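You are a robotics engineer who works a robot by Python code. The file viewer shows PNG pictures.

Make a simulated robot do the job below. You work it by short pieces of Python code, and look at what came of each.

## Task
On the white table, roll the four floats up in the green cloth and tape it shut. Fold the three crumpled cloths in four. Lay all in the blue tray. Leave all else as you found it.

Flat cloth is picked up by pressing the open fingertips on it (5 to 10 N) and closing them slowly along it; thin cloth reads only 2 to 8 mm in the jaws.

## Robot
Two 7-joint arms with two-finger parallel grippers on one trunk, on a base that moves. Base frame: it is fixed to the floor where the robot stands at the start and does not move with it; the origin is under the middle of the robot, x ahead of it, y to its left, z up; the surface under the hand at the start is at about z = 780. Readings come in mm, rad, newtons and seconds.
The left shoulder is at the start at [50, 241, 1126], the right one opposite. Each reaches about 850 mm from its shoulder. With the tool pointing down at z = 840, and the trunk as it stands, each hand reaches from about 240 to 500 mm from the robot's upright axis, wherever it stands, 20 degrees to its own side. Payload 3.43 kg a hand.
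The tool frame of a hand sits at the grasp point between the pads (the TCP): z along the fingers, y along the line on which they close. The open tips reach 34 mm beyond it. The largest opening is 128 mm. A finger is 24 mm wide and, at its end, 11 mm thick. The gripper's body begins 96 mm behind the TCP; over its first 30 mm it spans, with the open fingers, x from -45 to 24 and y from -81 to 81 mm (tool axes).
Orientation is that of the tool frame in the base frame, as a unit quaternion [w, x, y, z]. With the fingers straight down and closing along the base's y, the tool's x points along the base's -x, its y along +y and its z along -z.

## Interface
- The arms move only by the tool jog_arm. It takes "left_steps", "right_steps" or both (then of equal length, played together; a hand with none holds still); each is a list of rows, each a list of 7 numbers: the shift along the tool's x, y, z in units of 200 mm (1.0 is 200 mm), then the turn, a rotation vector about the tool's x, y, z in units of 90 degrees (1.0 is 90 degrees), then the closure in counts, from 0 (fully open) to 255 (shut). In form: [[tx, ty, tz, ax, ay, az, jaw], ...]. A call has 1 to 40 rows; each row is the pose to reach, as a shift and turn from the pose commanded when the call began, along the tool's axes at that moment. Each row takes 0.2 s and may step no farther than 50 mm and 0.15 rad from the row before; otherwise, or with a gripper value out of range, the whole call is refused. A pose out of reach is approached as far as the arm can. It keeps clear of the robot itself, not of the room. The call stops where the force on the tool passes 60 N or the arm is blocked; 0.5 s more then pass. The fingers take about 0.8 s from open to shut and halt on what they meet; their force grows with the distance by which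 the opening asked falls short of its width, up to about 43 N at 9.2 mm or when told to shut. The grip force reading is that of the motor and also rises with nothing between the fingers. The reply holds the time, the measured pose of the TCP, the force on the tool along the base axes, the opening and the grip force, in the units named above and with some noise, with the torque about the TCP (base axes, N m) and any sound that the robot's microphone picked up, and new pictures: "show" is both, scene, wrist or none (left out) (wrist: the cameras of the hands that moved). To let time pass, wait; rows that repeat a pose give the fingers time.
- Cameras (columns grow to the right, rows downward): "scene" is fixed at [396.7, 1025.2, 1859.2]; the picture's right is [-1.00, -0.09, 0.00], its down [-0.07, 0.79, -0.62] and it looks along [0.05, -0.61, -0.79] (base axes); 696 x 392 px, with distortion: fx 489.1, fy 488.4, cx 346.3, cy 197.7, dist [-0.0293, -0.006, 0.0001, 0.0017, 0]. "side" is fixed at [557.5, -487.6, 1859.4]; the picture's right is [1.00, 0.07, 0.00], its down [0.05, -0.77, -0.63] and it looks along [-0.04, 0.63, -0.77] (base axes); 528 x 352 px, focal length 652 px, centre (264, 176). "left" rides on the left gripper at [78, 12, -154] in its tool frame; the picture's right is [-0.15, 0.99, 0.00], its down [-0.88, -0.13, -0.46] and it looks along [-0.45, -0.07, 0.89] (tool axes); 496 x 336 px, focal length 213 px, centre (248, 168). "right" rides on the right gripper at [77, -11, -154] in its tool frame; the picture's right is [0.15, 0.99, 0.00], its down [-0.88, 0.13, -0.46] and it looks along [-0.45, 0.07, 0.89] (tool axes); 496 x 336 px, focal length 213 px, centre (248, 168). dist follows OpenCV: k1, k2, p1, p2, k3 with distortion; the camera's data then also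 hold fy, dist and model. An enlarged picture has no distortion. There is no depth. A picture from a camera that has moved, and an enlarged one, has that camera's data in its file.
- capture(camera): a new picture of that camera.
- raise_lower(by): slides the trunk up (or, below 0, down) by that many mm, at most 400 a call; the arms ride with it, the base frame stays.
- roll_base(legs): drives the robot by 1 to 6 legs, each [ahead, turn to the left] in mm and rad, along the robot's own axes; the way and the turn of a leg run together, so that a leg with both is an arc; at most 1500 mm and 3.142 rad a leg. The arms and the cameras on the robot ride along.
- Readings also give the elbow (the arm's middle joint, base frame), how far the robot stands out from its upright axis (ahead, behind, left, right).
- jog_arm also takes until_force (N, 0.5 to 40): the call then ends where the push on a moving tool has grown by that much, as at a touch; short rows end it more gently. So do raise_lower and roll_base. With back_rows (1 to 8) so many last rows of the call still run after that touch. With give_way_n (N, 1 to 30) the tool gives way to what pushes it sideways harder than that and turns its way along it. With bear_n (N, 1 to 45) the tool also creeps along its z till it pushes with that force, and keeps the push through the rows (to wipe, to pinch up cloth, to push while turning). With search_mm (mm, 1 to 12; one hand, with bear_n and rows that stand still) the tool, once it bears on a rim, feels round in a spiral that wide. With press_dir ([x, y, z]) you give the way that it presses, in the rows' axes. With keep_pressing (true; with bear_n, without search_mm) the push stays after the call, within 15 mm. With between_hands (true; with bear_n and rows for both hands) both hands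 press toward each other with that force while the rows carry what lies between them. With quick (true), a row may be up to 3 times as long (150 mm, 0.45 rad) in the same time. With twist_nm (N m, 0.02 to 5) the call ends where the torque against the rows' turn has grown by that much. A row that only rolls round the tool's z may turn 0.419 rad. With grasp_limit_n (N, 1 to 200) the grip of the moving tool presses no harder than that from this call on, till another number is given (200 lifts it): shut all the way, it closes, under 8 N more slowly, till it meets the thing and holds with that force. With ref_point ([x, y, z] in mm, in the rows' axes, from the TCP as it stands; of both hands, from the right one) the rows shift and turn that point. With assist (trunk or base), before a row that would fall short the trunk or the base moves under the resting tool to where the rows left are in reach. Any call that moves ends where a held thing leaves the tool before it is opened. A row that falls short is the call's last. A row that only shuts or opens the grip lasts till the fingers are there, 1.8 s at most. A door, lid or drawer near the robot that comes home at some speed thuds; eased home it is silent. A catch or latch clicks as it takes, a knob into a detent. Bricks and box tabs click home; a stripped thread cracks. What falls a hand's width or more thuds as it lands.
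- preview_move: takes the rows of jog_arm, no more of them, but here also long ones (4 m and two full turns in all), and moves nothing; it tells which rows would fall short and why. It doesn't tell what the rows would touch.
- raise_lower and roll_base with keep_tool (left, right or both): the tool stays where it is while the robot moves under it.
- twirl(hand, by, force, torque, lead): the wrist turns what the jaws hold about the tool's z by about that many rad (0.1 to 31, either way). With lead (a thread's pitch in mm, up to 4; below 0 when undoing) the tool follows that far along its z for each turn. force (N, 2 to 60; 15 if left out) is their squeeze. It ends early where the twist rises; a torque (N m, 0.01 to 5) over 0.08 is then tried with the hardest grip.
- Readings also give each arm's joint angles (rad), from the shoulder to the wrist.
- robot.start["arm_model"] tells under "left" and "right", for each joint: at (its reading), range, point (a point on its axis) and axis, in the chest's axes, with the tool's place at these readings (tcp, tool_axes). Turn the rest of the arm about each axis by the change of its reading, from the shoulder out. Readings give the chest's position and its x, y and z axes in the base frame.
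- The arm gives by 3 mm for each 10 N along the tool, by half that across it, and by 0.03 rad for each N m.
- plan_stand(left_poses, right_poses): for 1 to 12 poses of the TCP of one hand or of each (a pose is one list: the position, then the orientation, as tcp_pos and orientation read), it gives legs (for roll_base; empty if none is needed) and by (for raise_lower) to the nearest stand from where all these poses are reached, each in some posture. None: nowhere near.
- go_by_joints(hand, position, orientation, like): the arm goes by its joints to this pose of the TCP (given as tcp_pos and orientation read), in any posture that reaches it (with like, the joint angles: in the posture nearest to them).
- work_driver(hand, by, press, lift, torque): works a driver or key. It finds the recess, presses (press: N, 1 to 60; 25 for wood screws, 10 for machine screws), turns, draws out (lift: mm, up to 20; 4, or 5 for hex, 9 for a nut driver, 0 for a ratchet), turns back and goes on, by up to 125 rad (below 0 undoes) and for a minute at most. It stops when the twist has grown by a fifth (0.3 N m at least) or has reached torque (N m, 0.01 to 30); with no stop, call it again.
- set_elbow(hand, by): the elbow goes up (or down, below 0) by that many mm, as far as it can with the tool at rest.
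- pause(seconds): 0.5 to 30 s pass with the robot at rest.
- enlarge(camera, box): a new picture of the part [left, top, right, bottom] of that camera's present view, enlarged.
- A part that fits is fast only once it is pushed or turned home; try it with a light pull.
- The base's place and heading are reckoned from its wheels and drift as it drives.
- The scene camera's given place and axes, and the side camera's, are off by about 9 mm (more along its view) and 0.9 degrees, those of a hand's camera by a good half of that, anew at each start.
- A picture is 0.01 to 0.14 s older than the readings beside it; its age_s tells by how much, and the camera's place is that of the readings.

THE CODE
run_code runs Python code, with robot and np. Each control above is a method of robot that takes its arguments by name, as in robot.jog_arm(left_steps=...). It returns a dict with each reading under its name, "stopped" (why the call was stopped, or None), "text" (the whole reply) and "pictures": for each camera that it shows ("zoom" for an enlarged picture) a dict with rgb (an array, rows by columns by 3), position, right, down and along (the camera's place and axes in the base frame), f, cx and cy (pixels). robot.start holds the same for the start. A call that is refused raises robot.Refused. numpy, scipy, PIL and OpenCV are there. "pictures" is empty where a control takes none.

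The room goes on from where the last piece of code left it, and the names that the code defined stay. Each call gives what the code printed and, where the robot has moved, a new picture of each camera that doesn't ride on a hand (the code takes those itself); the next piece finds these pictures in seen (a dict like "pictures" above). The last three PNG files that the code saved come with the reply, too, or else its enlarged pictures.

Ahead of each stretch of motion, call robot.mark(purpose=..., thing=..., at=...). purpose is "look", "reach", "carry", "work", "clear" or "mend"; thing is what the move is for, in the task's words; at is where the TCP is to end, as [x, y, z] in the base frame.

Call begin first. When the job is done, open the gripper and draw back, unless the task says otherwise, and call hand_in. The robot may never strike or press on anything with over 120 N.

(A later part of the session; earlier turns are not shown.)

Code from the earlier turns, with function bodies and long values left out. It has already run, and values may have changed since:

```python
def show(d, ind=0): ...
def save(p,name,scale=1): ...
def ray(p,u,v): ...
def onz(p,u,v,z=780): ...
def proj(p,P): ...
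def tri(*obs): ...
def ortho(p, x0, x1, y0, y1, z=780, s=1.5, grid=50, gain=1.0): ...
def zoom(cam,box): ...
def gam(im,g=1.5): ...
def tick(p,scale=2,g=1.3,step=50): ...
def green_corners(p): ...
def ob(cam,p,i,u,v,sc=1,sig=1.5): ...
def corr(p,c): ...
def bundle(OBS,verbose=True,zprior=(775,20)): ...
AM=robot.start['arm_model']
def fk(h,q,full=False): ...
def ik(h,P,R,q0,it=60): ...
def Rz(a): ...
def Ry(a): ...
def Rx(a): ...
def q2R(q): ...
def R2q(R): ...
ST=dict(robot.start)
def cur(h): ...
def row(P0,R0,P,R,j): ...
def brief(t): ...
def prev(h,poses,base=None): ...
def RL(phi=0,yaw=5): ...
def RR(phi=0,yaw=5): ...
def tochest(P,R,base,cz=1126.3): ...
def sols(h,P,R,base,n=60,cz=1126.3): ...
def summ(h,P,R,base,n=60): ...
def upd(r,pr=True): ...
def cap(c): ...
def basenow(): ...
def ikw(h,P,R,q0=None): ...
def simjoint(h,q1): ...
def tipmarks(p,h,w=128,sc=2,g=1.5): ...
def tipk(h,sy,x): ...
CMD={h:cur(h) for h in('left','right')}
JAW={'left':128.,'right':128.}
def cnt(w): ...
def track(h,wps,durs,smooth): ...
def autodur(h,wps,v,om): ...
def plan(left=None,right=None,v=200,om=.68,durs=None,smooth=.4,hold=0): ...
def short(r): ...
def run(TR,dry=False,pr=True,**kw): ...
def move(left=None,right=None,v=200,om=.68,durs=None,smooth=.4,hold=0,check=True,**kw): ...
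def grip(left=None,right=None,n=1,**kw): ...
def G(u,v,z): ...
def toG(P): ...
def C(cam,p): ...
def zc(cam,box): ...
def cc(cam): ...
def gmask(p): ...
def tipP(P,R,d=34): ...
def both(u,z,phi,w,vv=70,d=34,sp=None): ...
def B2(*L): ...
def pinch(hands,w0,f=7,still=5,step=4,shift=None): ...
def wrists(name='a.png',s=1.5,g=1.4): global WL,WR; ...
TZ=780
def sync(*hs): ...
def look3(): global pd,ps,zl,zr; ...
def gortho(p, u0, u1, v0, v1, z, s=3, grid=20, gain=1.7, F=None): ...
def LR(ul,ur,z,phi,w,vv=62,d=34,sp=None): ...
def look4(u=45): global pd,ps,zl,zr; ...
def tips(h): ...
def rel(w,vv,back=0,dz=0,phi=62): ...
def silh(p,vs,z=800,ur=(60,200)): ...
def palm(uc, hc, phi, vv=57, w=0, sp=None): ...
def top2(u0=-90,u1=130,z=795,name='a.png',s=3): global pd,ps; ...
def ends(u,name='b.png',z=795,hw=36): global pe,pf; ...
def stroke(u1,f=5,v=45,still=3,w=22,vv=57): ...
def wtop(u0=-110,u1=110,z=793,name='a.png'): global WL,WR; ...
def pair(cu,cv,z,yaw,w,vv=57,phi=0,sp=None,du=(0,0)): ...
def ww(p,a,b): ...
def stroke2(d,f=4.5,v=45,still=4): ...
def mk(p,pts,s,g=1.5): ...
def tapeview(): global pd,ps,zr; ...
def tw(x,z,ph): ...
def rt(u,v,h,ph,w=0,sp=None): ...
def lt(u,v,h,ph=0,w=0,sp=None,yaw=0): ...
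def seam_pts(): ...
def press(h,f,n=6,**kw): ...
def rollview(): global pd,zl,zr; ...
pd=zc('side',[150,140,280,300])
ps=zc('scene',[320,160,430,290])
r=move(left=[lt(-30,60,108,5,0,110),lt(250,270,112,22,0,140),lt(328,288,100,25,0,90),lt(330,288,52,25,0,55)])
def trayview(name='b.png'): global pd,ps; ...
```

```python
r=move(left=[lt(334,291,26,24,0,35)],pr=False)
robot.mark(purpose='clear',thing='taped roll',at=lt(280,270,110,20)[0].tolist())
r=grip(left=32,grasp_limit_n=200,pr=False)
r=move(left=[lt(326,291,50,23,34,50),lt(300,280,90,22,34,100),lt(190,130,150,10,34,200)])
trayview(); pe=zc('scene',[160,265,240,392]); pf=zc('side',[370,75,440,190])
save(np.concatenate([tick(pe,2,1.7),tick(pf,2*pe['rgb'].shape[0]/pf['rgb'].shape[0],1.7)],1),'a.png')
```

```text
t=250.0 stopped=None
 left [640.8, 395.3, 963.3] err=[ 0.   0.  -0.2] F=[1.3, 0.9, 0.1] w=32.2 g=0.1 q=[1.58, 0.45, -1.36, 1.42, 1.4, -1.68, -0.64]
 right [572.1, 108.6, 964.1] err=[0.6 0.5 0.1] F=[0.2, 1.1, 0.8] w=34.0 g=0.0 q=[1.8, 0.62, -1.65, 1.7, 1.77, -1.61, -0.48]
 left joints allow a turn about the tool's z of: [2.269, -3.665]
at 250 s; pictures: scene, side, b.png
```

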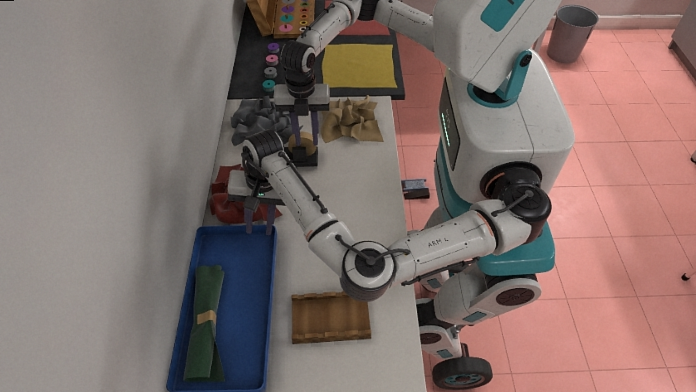

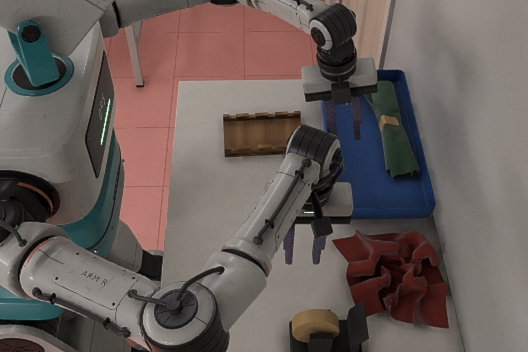

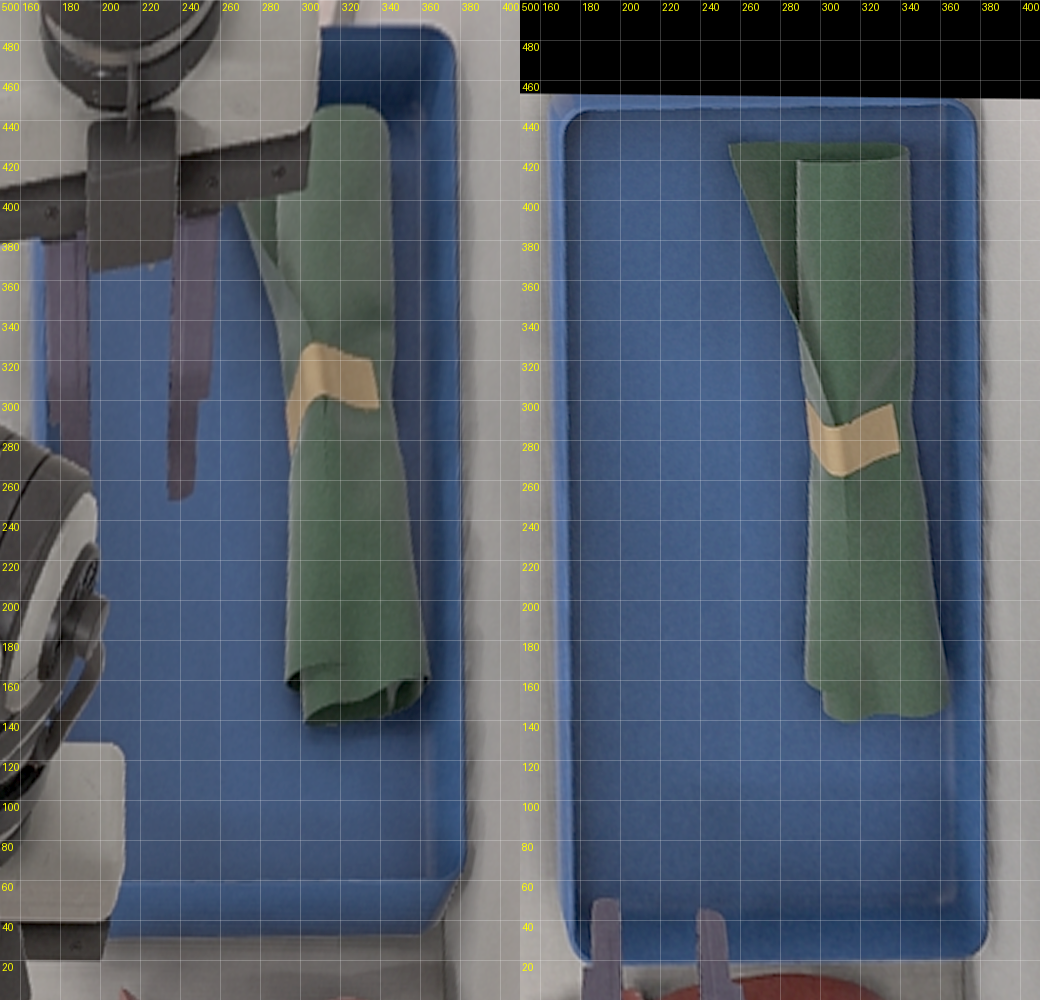

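```python
NB=(103.4,386.4,5.5)
def chk(h,P,R,base=NB,q0=(1.4,.4,-1.5,1.5,1.3,-1.4,-.4)):
    p,r=tochest(P,R,base); q,e=ik(h,p,r,q0,150); lo,hi=np.array(AM[h]['range']).T
    return f"{h} e={e:.3f} m={min((q-lo).min(),(hi-q).min()):.2f} q={q.round(2)}"
for nm,h,w in [('slot3 R','right',rt(308,326,145,42)),('slot3 R low','right',rt(180,326,25,25)),('slot3 L','left',lt(308,438,145,42)),('slot1 L','left',lt(308,166,145,42)),('roll','left',lt(335,320,20,12)),('fold R near','right',rt(-60,-100,10,0)),('fold L near','left',lt(-60,170,10,0)),('hang R','right',rt(-60,-100,290,0)),('hang L','left',lt(-60,170,290,0)),('hang R 30','right',rt(-20,-100,290,30)),('2nd L','left',lt(100,35,2,0,yaw=-90)),('red NL','left',lt(175,-30,2,0))]:
    print(nm,chk(h,w[0],w[1]))
x,y,th=94.2,211,.096; legs=[[-90,0],[0,1.2],[138,0],[85,-1.2]]
for L,a in legs:
    c=L if a==0 else L*np.sin(a/2)/(a/2); x+=c*np.cos(th+a/2); y+=c*np.sin(th+a/2); th+=a
print(x,y,th)
save(tick(pe,2,1.7),'a.png'); save(tick(zoom('side',[130,0,420,120]),2),'b.png')
```

```text
slot3 R right e=0.002 m=0.02 q=[ 1.57 -0.38 -1.57  0.73  0.89 -1.28 -0.34]
slot3 R low right e=0.000 m=0.11 q=[ 1.42 -0.29 -1.65  1.06  1.03 -1.39 -0.14]
slot3 L left e=0.001 m=0.81 q=[ 1.52  0.89 -1.5   1.7   0.98 -1.12 -0.64]
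slot1 L left e=0.000 m=0.56 q=[ 1.59  0.16 -1.6   1.38  0.89 -1.32 -0.25]
roll left e=0.000 m=0.55 q=[ 1.44  0.14 -1.5   0.62  1.36 -1.31 -1.09]
fold R near right e=0.000 m=0.08 q=[ 1.3   1.29 -1.57  2.43  1.33 -1.46 -0.41]
fold L near left e=0.000 m=0.39 q=[ 1.32  0.24 -1.58  2.06  1.32 -1.62  0.24]
hang R right e=0.000 m=0.02 q=[ 2.13  1.14 -1.37  2.16  2.2  -1.99 -0.38]
hang L left e=0.000 m=0.06 q=[ 1.86  0.15 -1.12  1.83  2.   -1.95  0.25]
hang R 30 right e=0.005 m=0.02 q=[ 1.96  1.29 -1.04  2.49  1.88 -1.84 -0.33]
2nd L left e=0.000 m=0.14 q=[ 1.42 -0.26 -1.63  0.99  1.46 -1.48 -1.89]
red NL left e=0.229 m=0.02 q=[ 1.47 -0.38 -1.73  0.61  1.6  -1.34 -0.48]
103.44696829830843 386.4820661824087 0.09600000000000009
at 250 s; pictures: a.png, b.png
```

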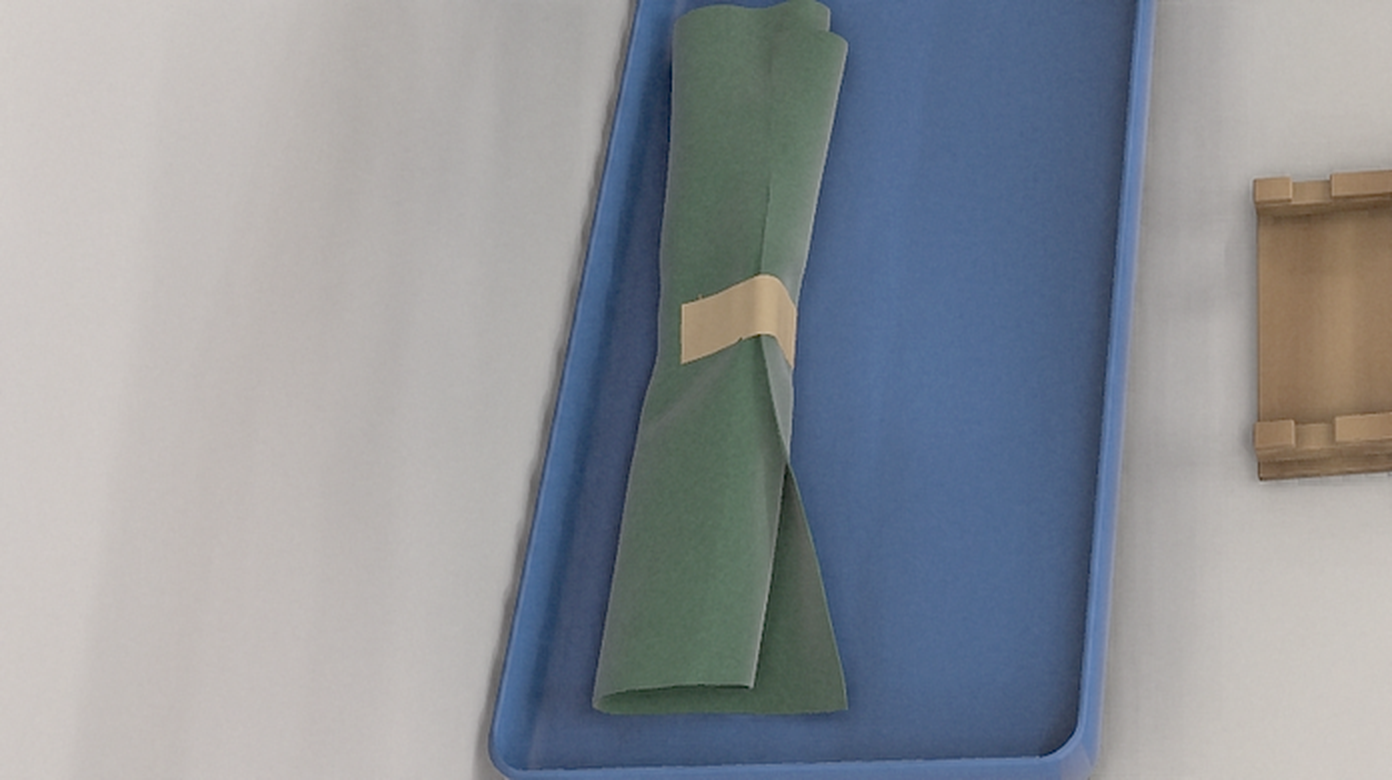

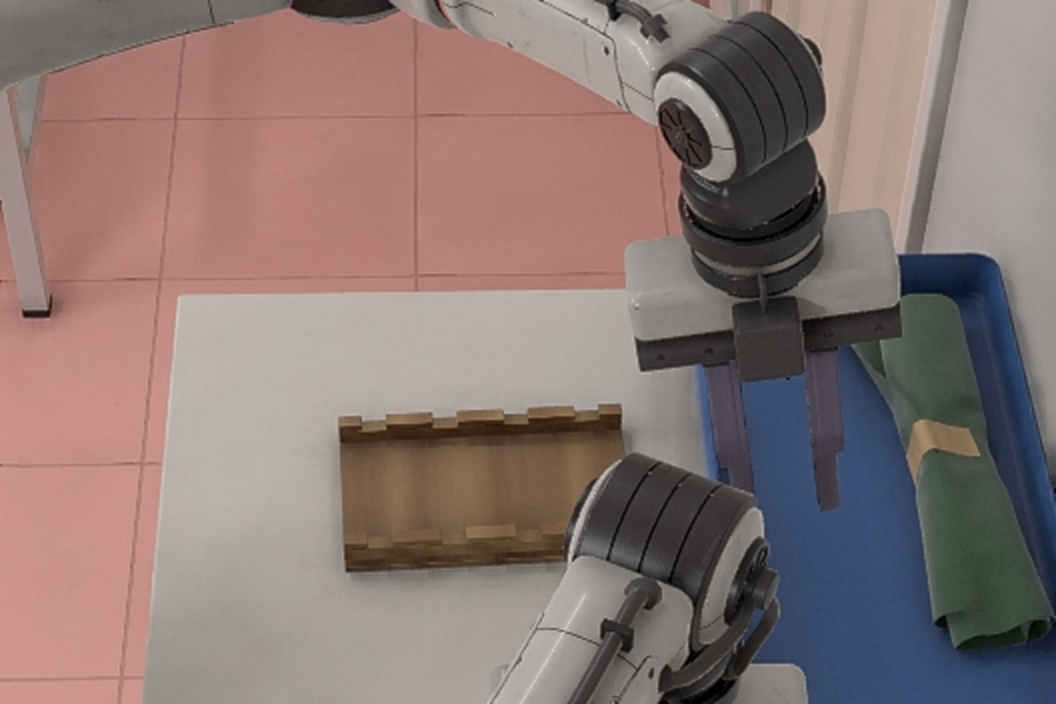

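```python
robot.mark(purpose='mend',thing='flap of the taped roll',at=lt(272,314,10,11)[0].tolist())
r=move(left=[lt(255,290,85,11,0,200),lt(270,314,45,11,0,90),lt(271,314,22,11,0,45)])
zl=zc('left',[130,20,370,200]); save(tick(zl,2.2,1.7),'a.png'); trayview()
```

```text
t=252.7 stopped=None
 left [704.9, 585.8, 834.8] err=[ 0.   0.2 -0.6] F=[0.7, 0.9, 0.5] w=0.0 g=33.4 q=[1.38, 0.6, -1.39, 0.97, 1.34, -1.36, -1.21]
 right [572.1, 108.6, 964.1] err=[0.6 0.5 0.1] F=[0.1, 1.4, 1.2] w=34.0 g=0.1 q=[1.8, 0.62, -1.65, 1.7, 1.77, -1.61, -0.48]
 left joints allow a turn about the tool's z of: [1.745, -4.189]
at 253 s; pictures: scene, side, a.png, b.png
```

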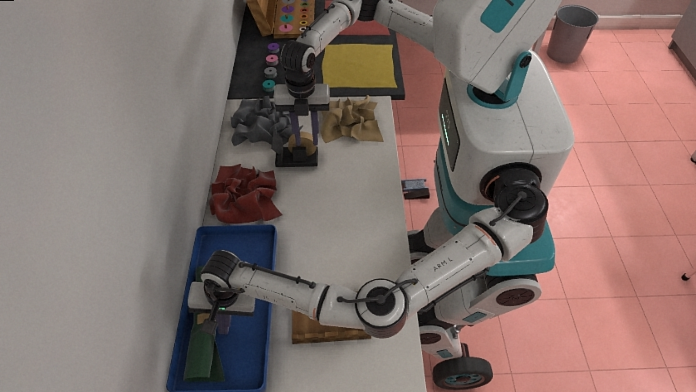

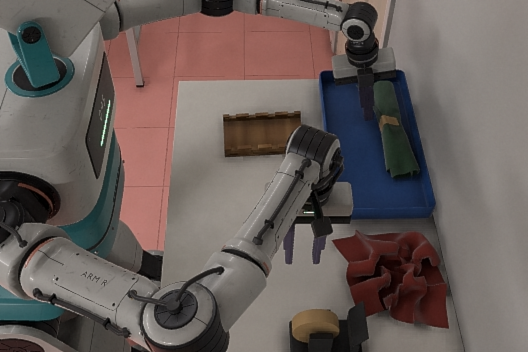

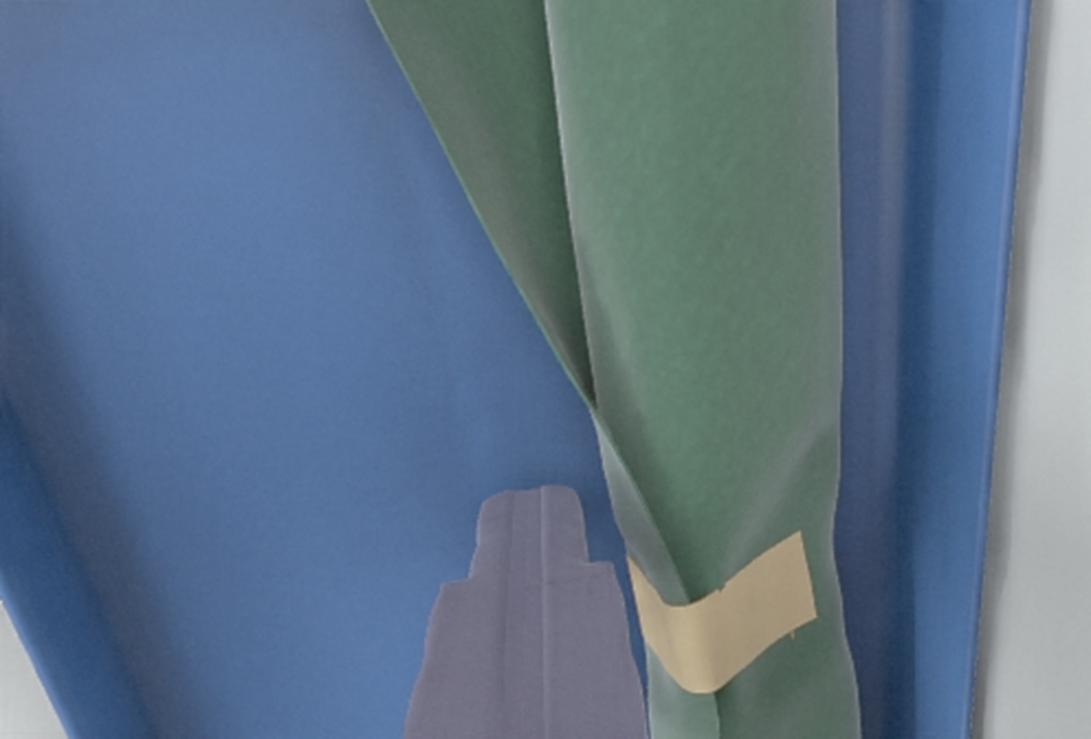

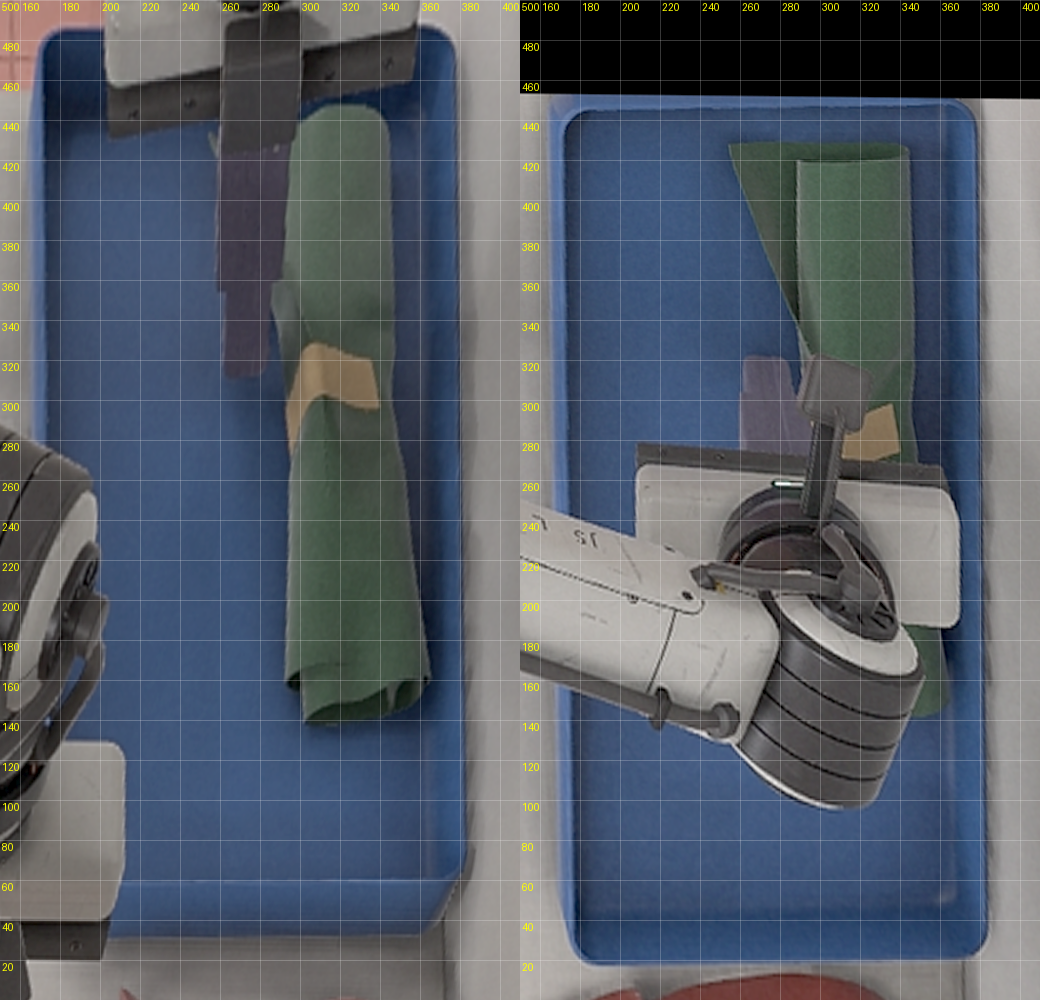

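```python
print(toG(tips('left')), toG(tips('right')))
trayview()
```

```text
[-191.39   81.42  801.41] [-411.72 -364.89  930.1 ]
at 253 s; pictures: b.png
```

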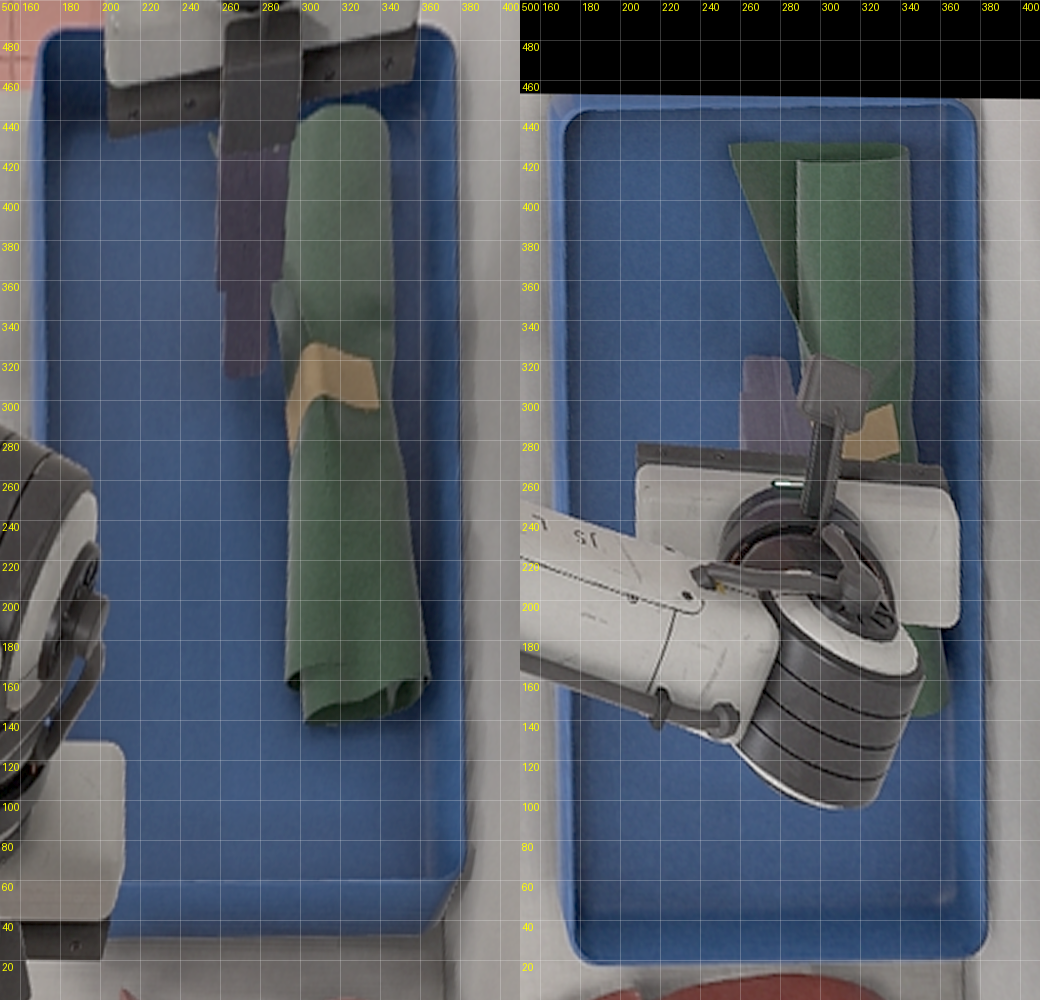

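```python
print(tips('left'),tips('right'))
```

```text
[270.97 314.14 801.41] [  90.38 -149.67  930.1 ]
at 253 s; pictures: none, as the robot has not moved
```

```python
WL=cc('left'); zl=zc('left',[150,60,350,260])
save(np.concatenate([tick(WL,2,1.6)],1),'a.png'); save(tick(zl,1.5,1.6),'c.png')
print(ST['left_joint angles'],ST['right_joint angles'], CMD['left'][0], cur('left')[0])
```

```text
[1.379, 0.6, -1.391, 0.974, 1.337, -1.36, -1.211] [1.803, 0.616, -1.646, 1.696, 1.772, -1.611, -0.483] [704.87 585.57 835.38] [704.9 585.8 834.8]
at 253 s; pictures: a.png, c.png
```

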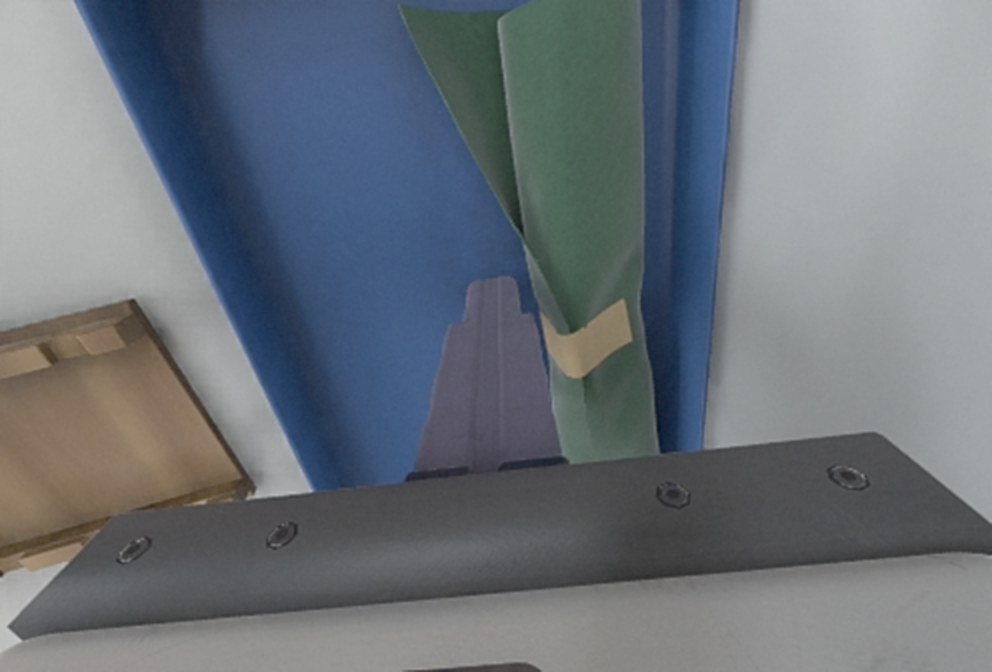

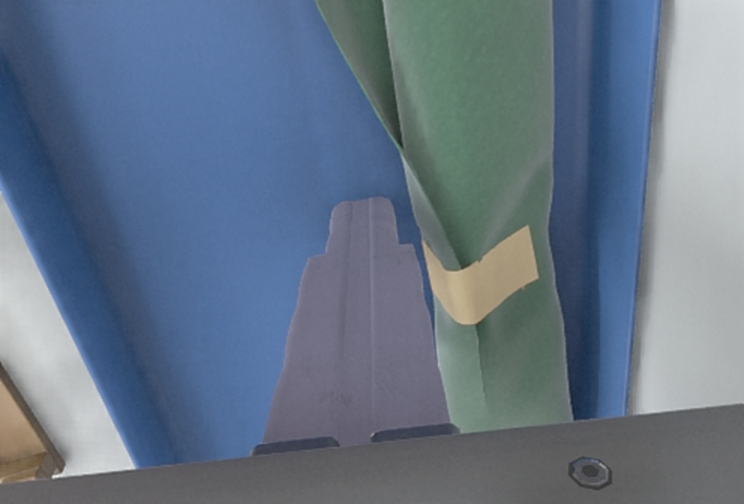

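```python
robot.mark(purpose='mend',thing='loose flap of the green cloth roll',at=lt(276,395,7,11)[0].tolist())
r=move(left=[lt(273,320,8,11,0,60),lt(276,345,6,11,0,60),lt(277,392,6,11,0,60)],until_force=8)
WL=cc('left'); save(tick(WL,2,1.6),'a.png'); trayview()
```

```text
t=256.7 stopped=None
 left [704.3, 663.6, 819.3] err=[ 0.2 -0.2 -0.1] F=[0.2, -0.5, 1.3] w=0.0 g=33.2 q=[1.35, 0.62, -1.34, 0.76, 1.36, -1.32, -1.46]
 right [572.1, 108.5, 964.1] err=[0.6 0.4 0.1] F=[0.1, 1.4, 1.2] w=34.0 g=0.0 q=[1.8, 0.62, -1.65, 1.7, 1.77, -1.61, -0.48]
 left joints allow a turn about the tool's z of: [1.571, -4.363]
at 257 s; pictures: scene, side, a.png, b.png
```

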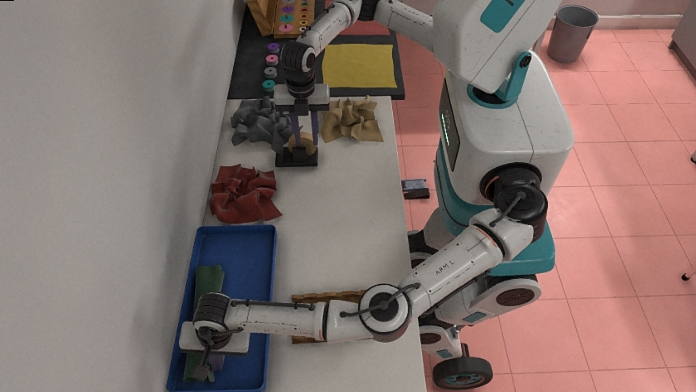

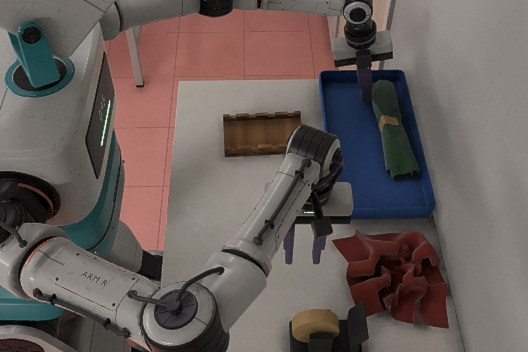

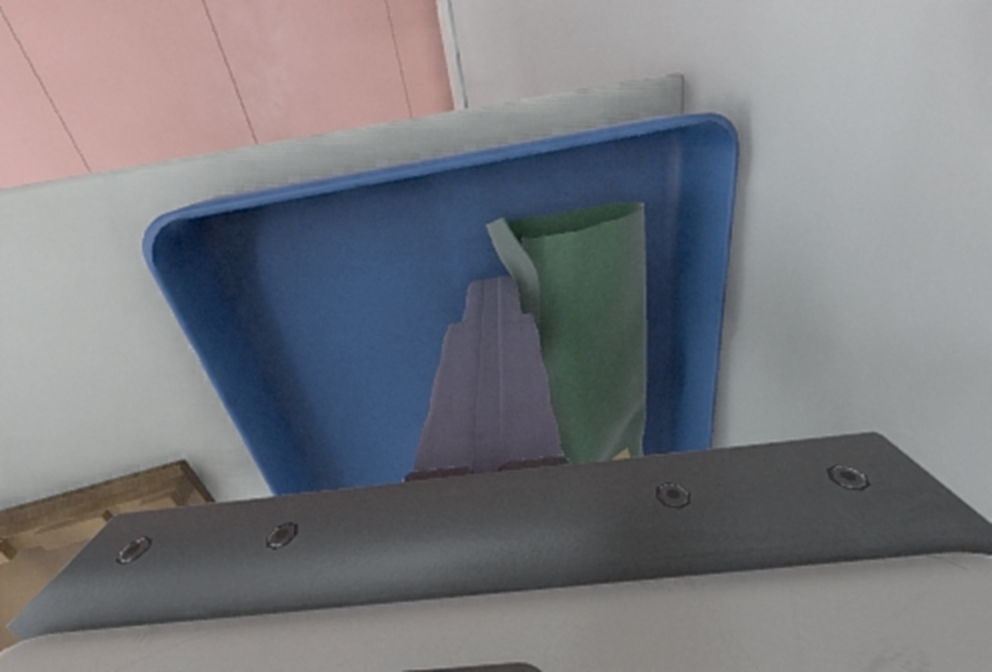

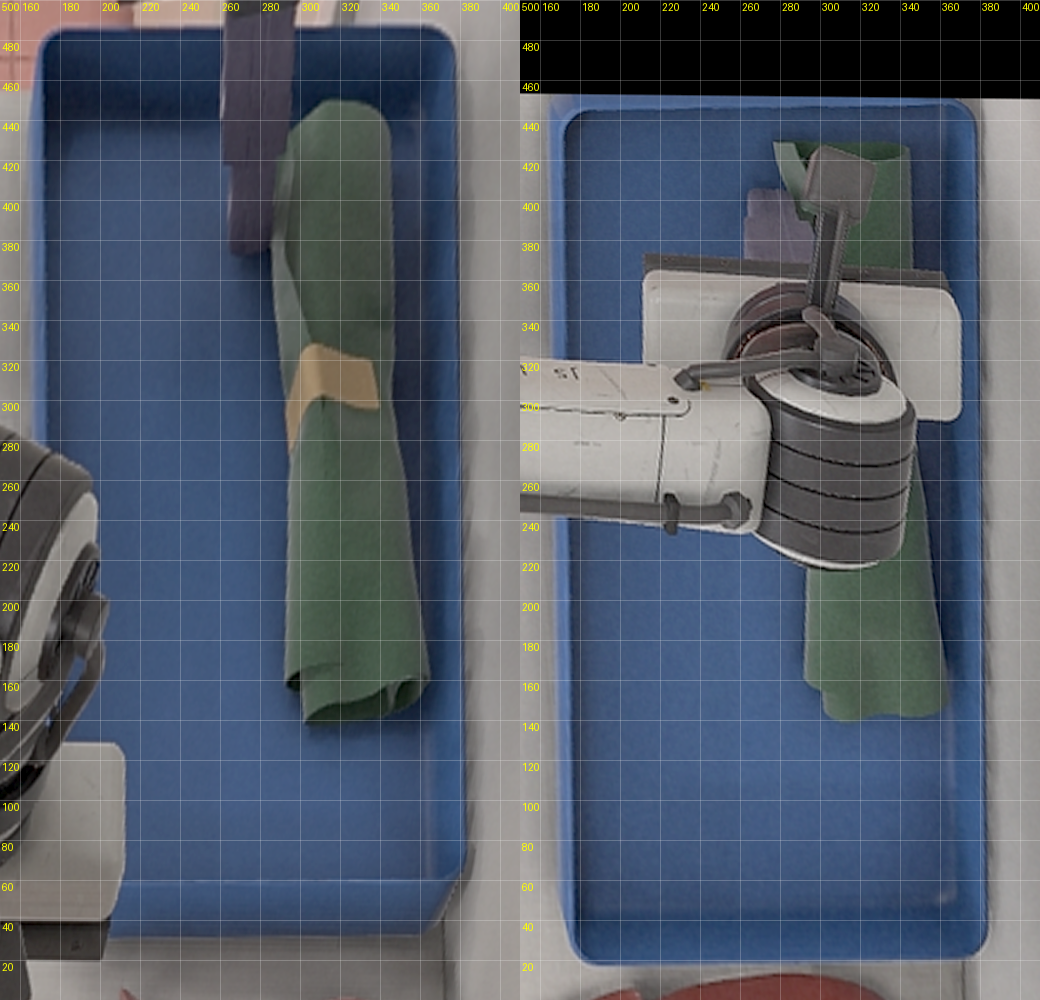

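```python
robot.mark(purpose='mend',thing='loose flap of the green cloth roll',at=lt(312,414,70,18)[0].tolist())
r=move(left=[lt(280,414,7,12,0,60),lt(289,414,20,14,0,50),lt(301,414,28,16,0,50),lt(314,414,24,18,0,40),lt(316,414,19,18,0,25),lt(314,410,70,18,0,120)],smooth=.3)
WL=cc('left'); save(tick(WL,2,1.6),'a.png'); trayview()
```

```text
t=259.4 stopped=None
 left [735.6, 685.1, 883.1] err=[0.3 0.5 0.8] F=[0.0, 0.9, 1.3] w=0.0 g=33.1 q=[1.46, 0.62, -1.34, 0.69, 1.38, -1.29, -1.53]
 right [572.0, 108.5, 964.1] err=[0.5 0.4 0.1] F=[-0.6, 1.2, 0.9] w=34.0 g=0.1 q=[1.8, 0.62, -1.65, 1.7, 1.77, -1.61, -0.48]
 left joints allow a turn about the tool's z of: [1.396, -4.538]
at 259 s; pictures: scene, side, a.png, b.png
```

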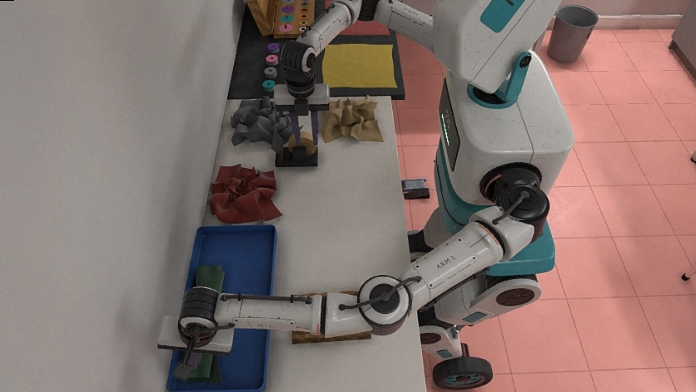

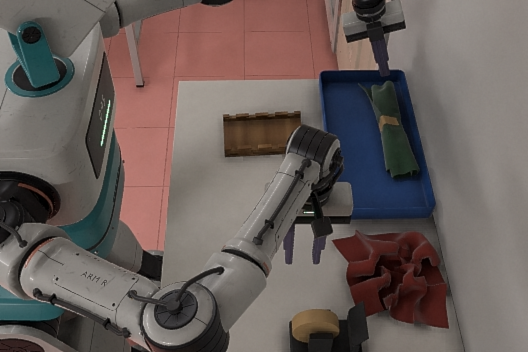

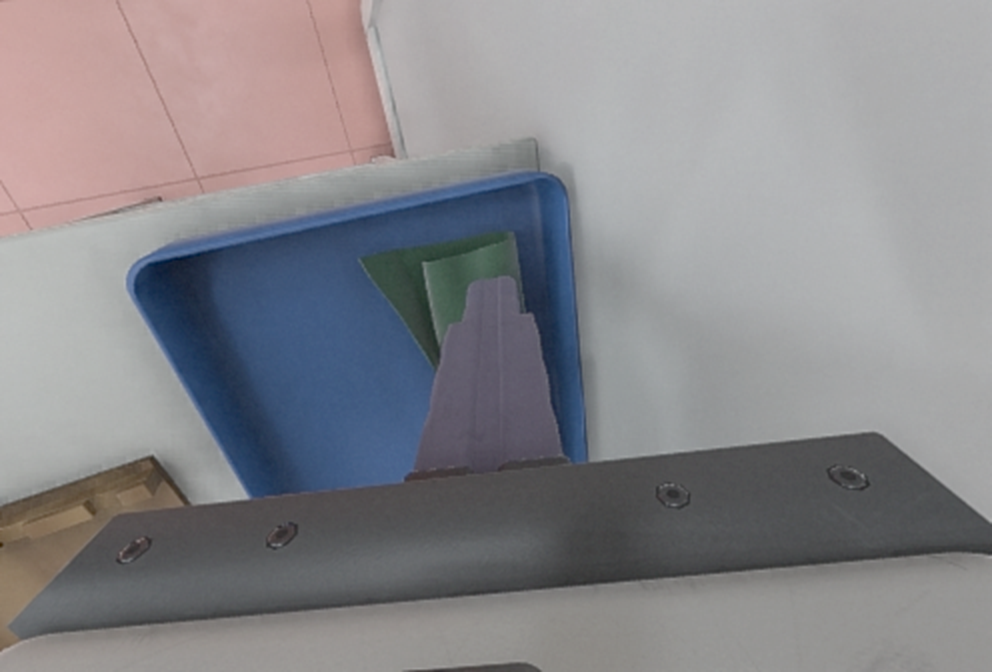

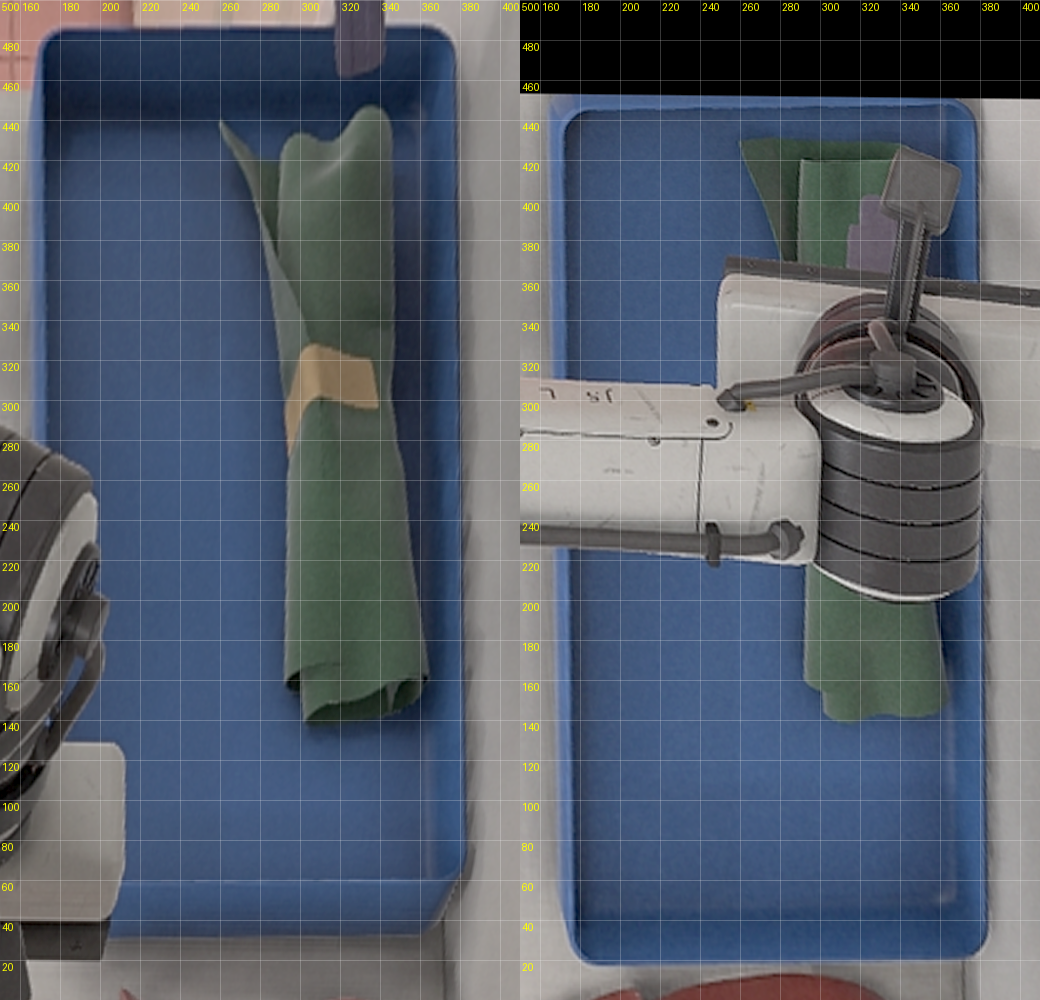

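```python
pd=zc('side',[320,220,464,340]); ps=zc('scene',[195,150,300,235])
save(tick(pd,2,1.9),'a.png'); save(tick(ps,2,1.9),'b.png')
WR=cc('right'); save(tick(WR,2,1.6),'c.png'); print(pd['rgb'].shape,ps['rgb'].shape)
```

```text
(352, 528, 3) (390, 696, 3)
at 259 s; pictures: a.png, b.png, c.png
```

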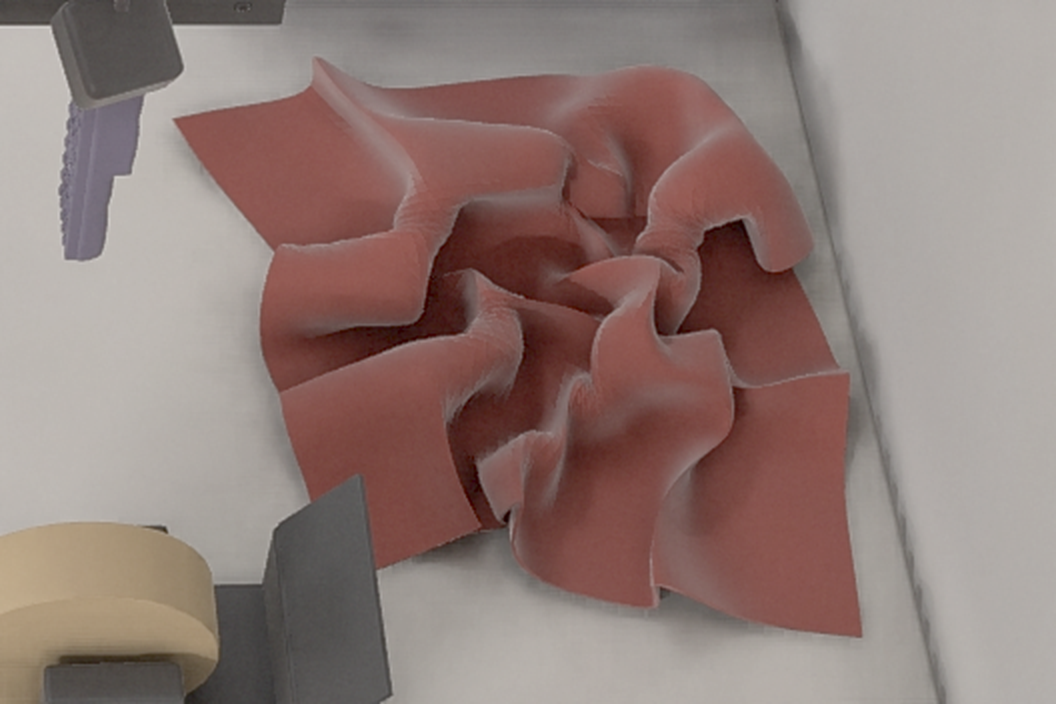

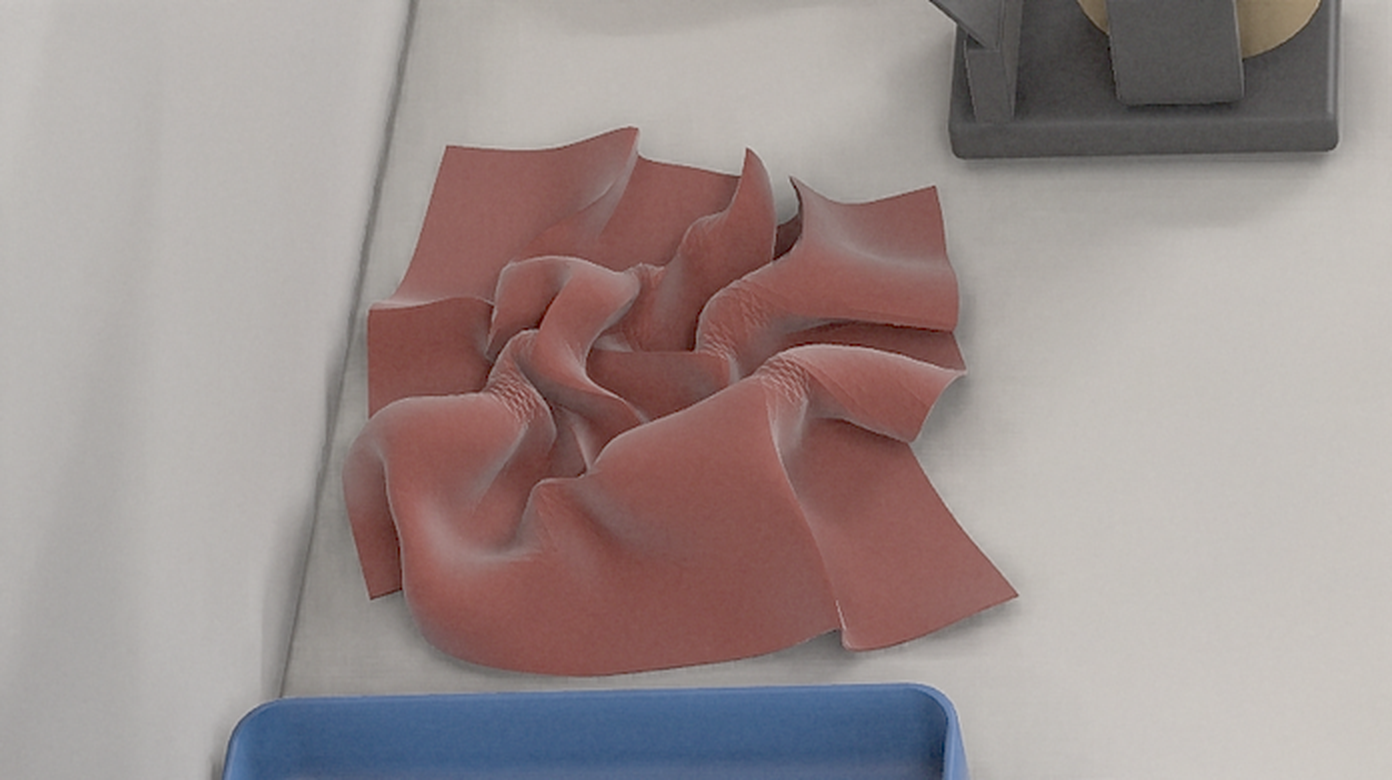

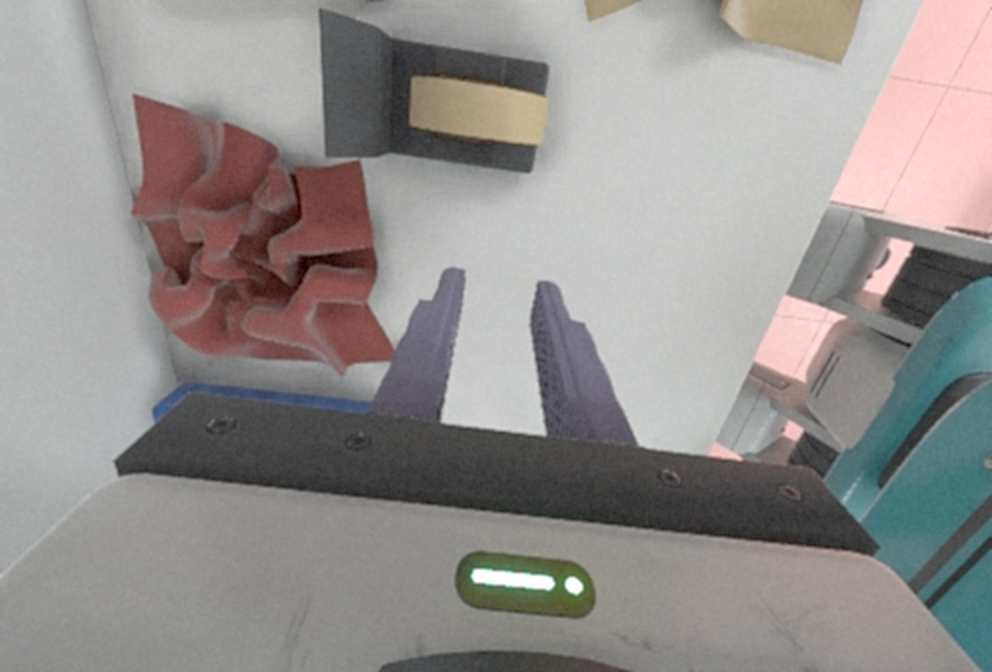

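```python
def T(*obs):
    X,e=tri(*[(p,u/2,v/2) for p,u,v in obs]); g=toG(X); g[2]-=TZ; return g.round(1),e
print('NL',T((pd,174,120),(ps,1018,596)))
print('NL left edge dip',T((pd,312,87),(ps,850,650)))
print('NL left edge peak',T((pd,317,57),(ps,840,605)))
print('NR',T((ps,935,186),(WR,360,162)))
print('NR right edge',T((pd,480,528),(ps,792,177),(WR,294,167)))
print('near edge',T((pd,281,394),(ps,955,328),(WR,374,247)))
print('FR',T((pd,861,636),(ps,447,146),(WR,135,95)))
print('far',T((pd,848,373),(ps,368,310),(WR,133,215)))
print('disp corner',T((ps,955,152),(WR,356,156)), toG(onz(ps,955/2,158/2,TZ)), toG(onz(ps,1335/2,150/2,TZ)))
print('disp top',T((pd,360,474),(WR,326,156)),T((pd,392,695),(WR,320,10)))
print('FL',toG(onz(ps,371/2,599/2,TZ+2)))
save(np.concatenate([gortho(pd,130,400,-200,60,783,2.5),gortho(ps,130,400,-200,60,783,2.5)],1),'a.png')
```

```text
NL (array([161.3, -16.8,   5.9]), [0.2, 0.2])
NL left edge dip (array([210.1,  -0.9,   1.6]), [0.2, 0.2])
NL left edge peak (array([210. ,  -2.5,  21.8]), [0.3, 0.3])
NR (array([ 200.4, -184.3,    0.3]), [0.3, 0.3])
NR right edge (array([ 243.6, -175.8,   14.9]), [0.2, 0.6, 0.6])
near edge (array([ 188.1, -121.6,    4.2]), [0.3, 0.2, 0.3])
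FR (array([ 360. , -205.4,   -1.8]), [0.2, 0.1, 0.3])
far (array([ 368.3, -122.4,   14.7]), [0.3, 0.2, 0.2])
disp corner (array([ 196.4, -189.2,   12.3]), [3.8, 3.8]) [ 194.7  -196.45  780.  ] [  72.31 -198.44  780.  ]
disp top (array([ 196.4, -195.2,   84.3]), [0.0, 0.0]) (array([ 198.4, -263.4,   81.1]), [0.0, 0.0])
FL [354.07 -20.83 782.  ]
at 259 s; pictures: a.png
```

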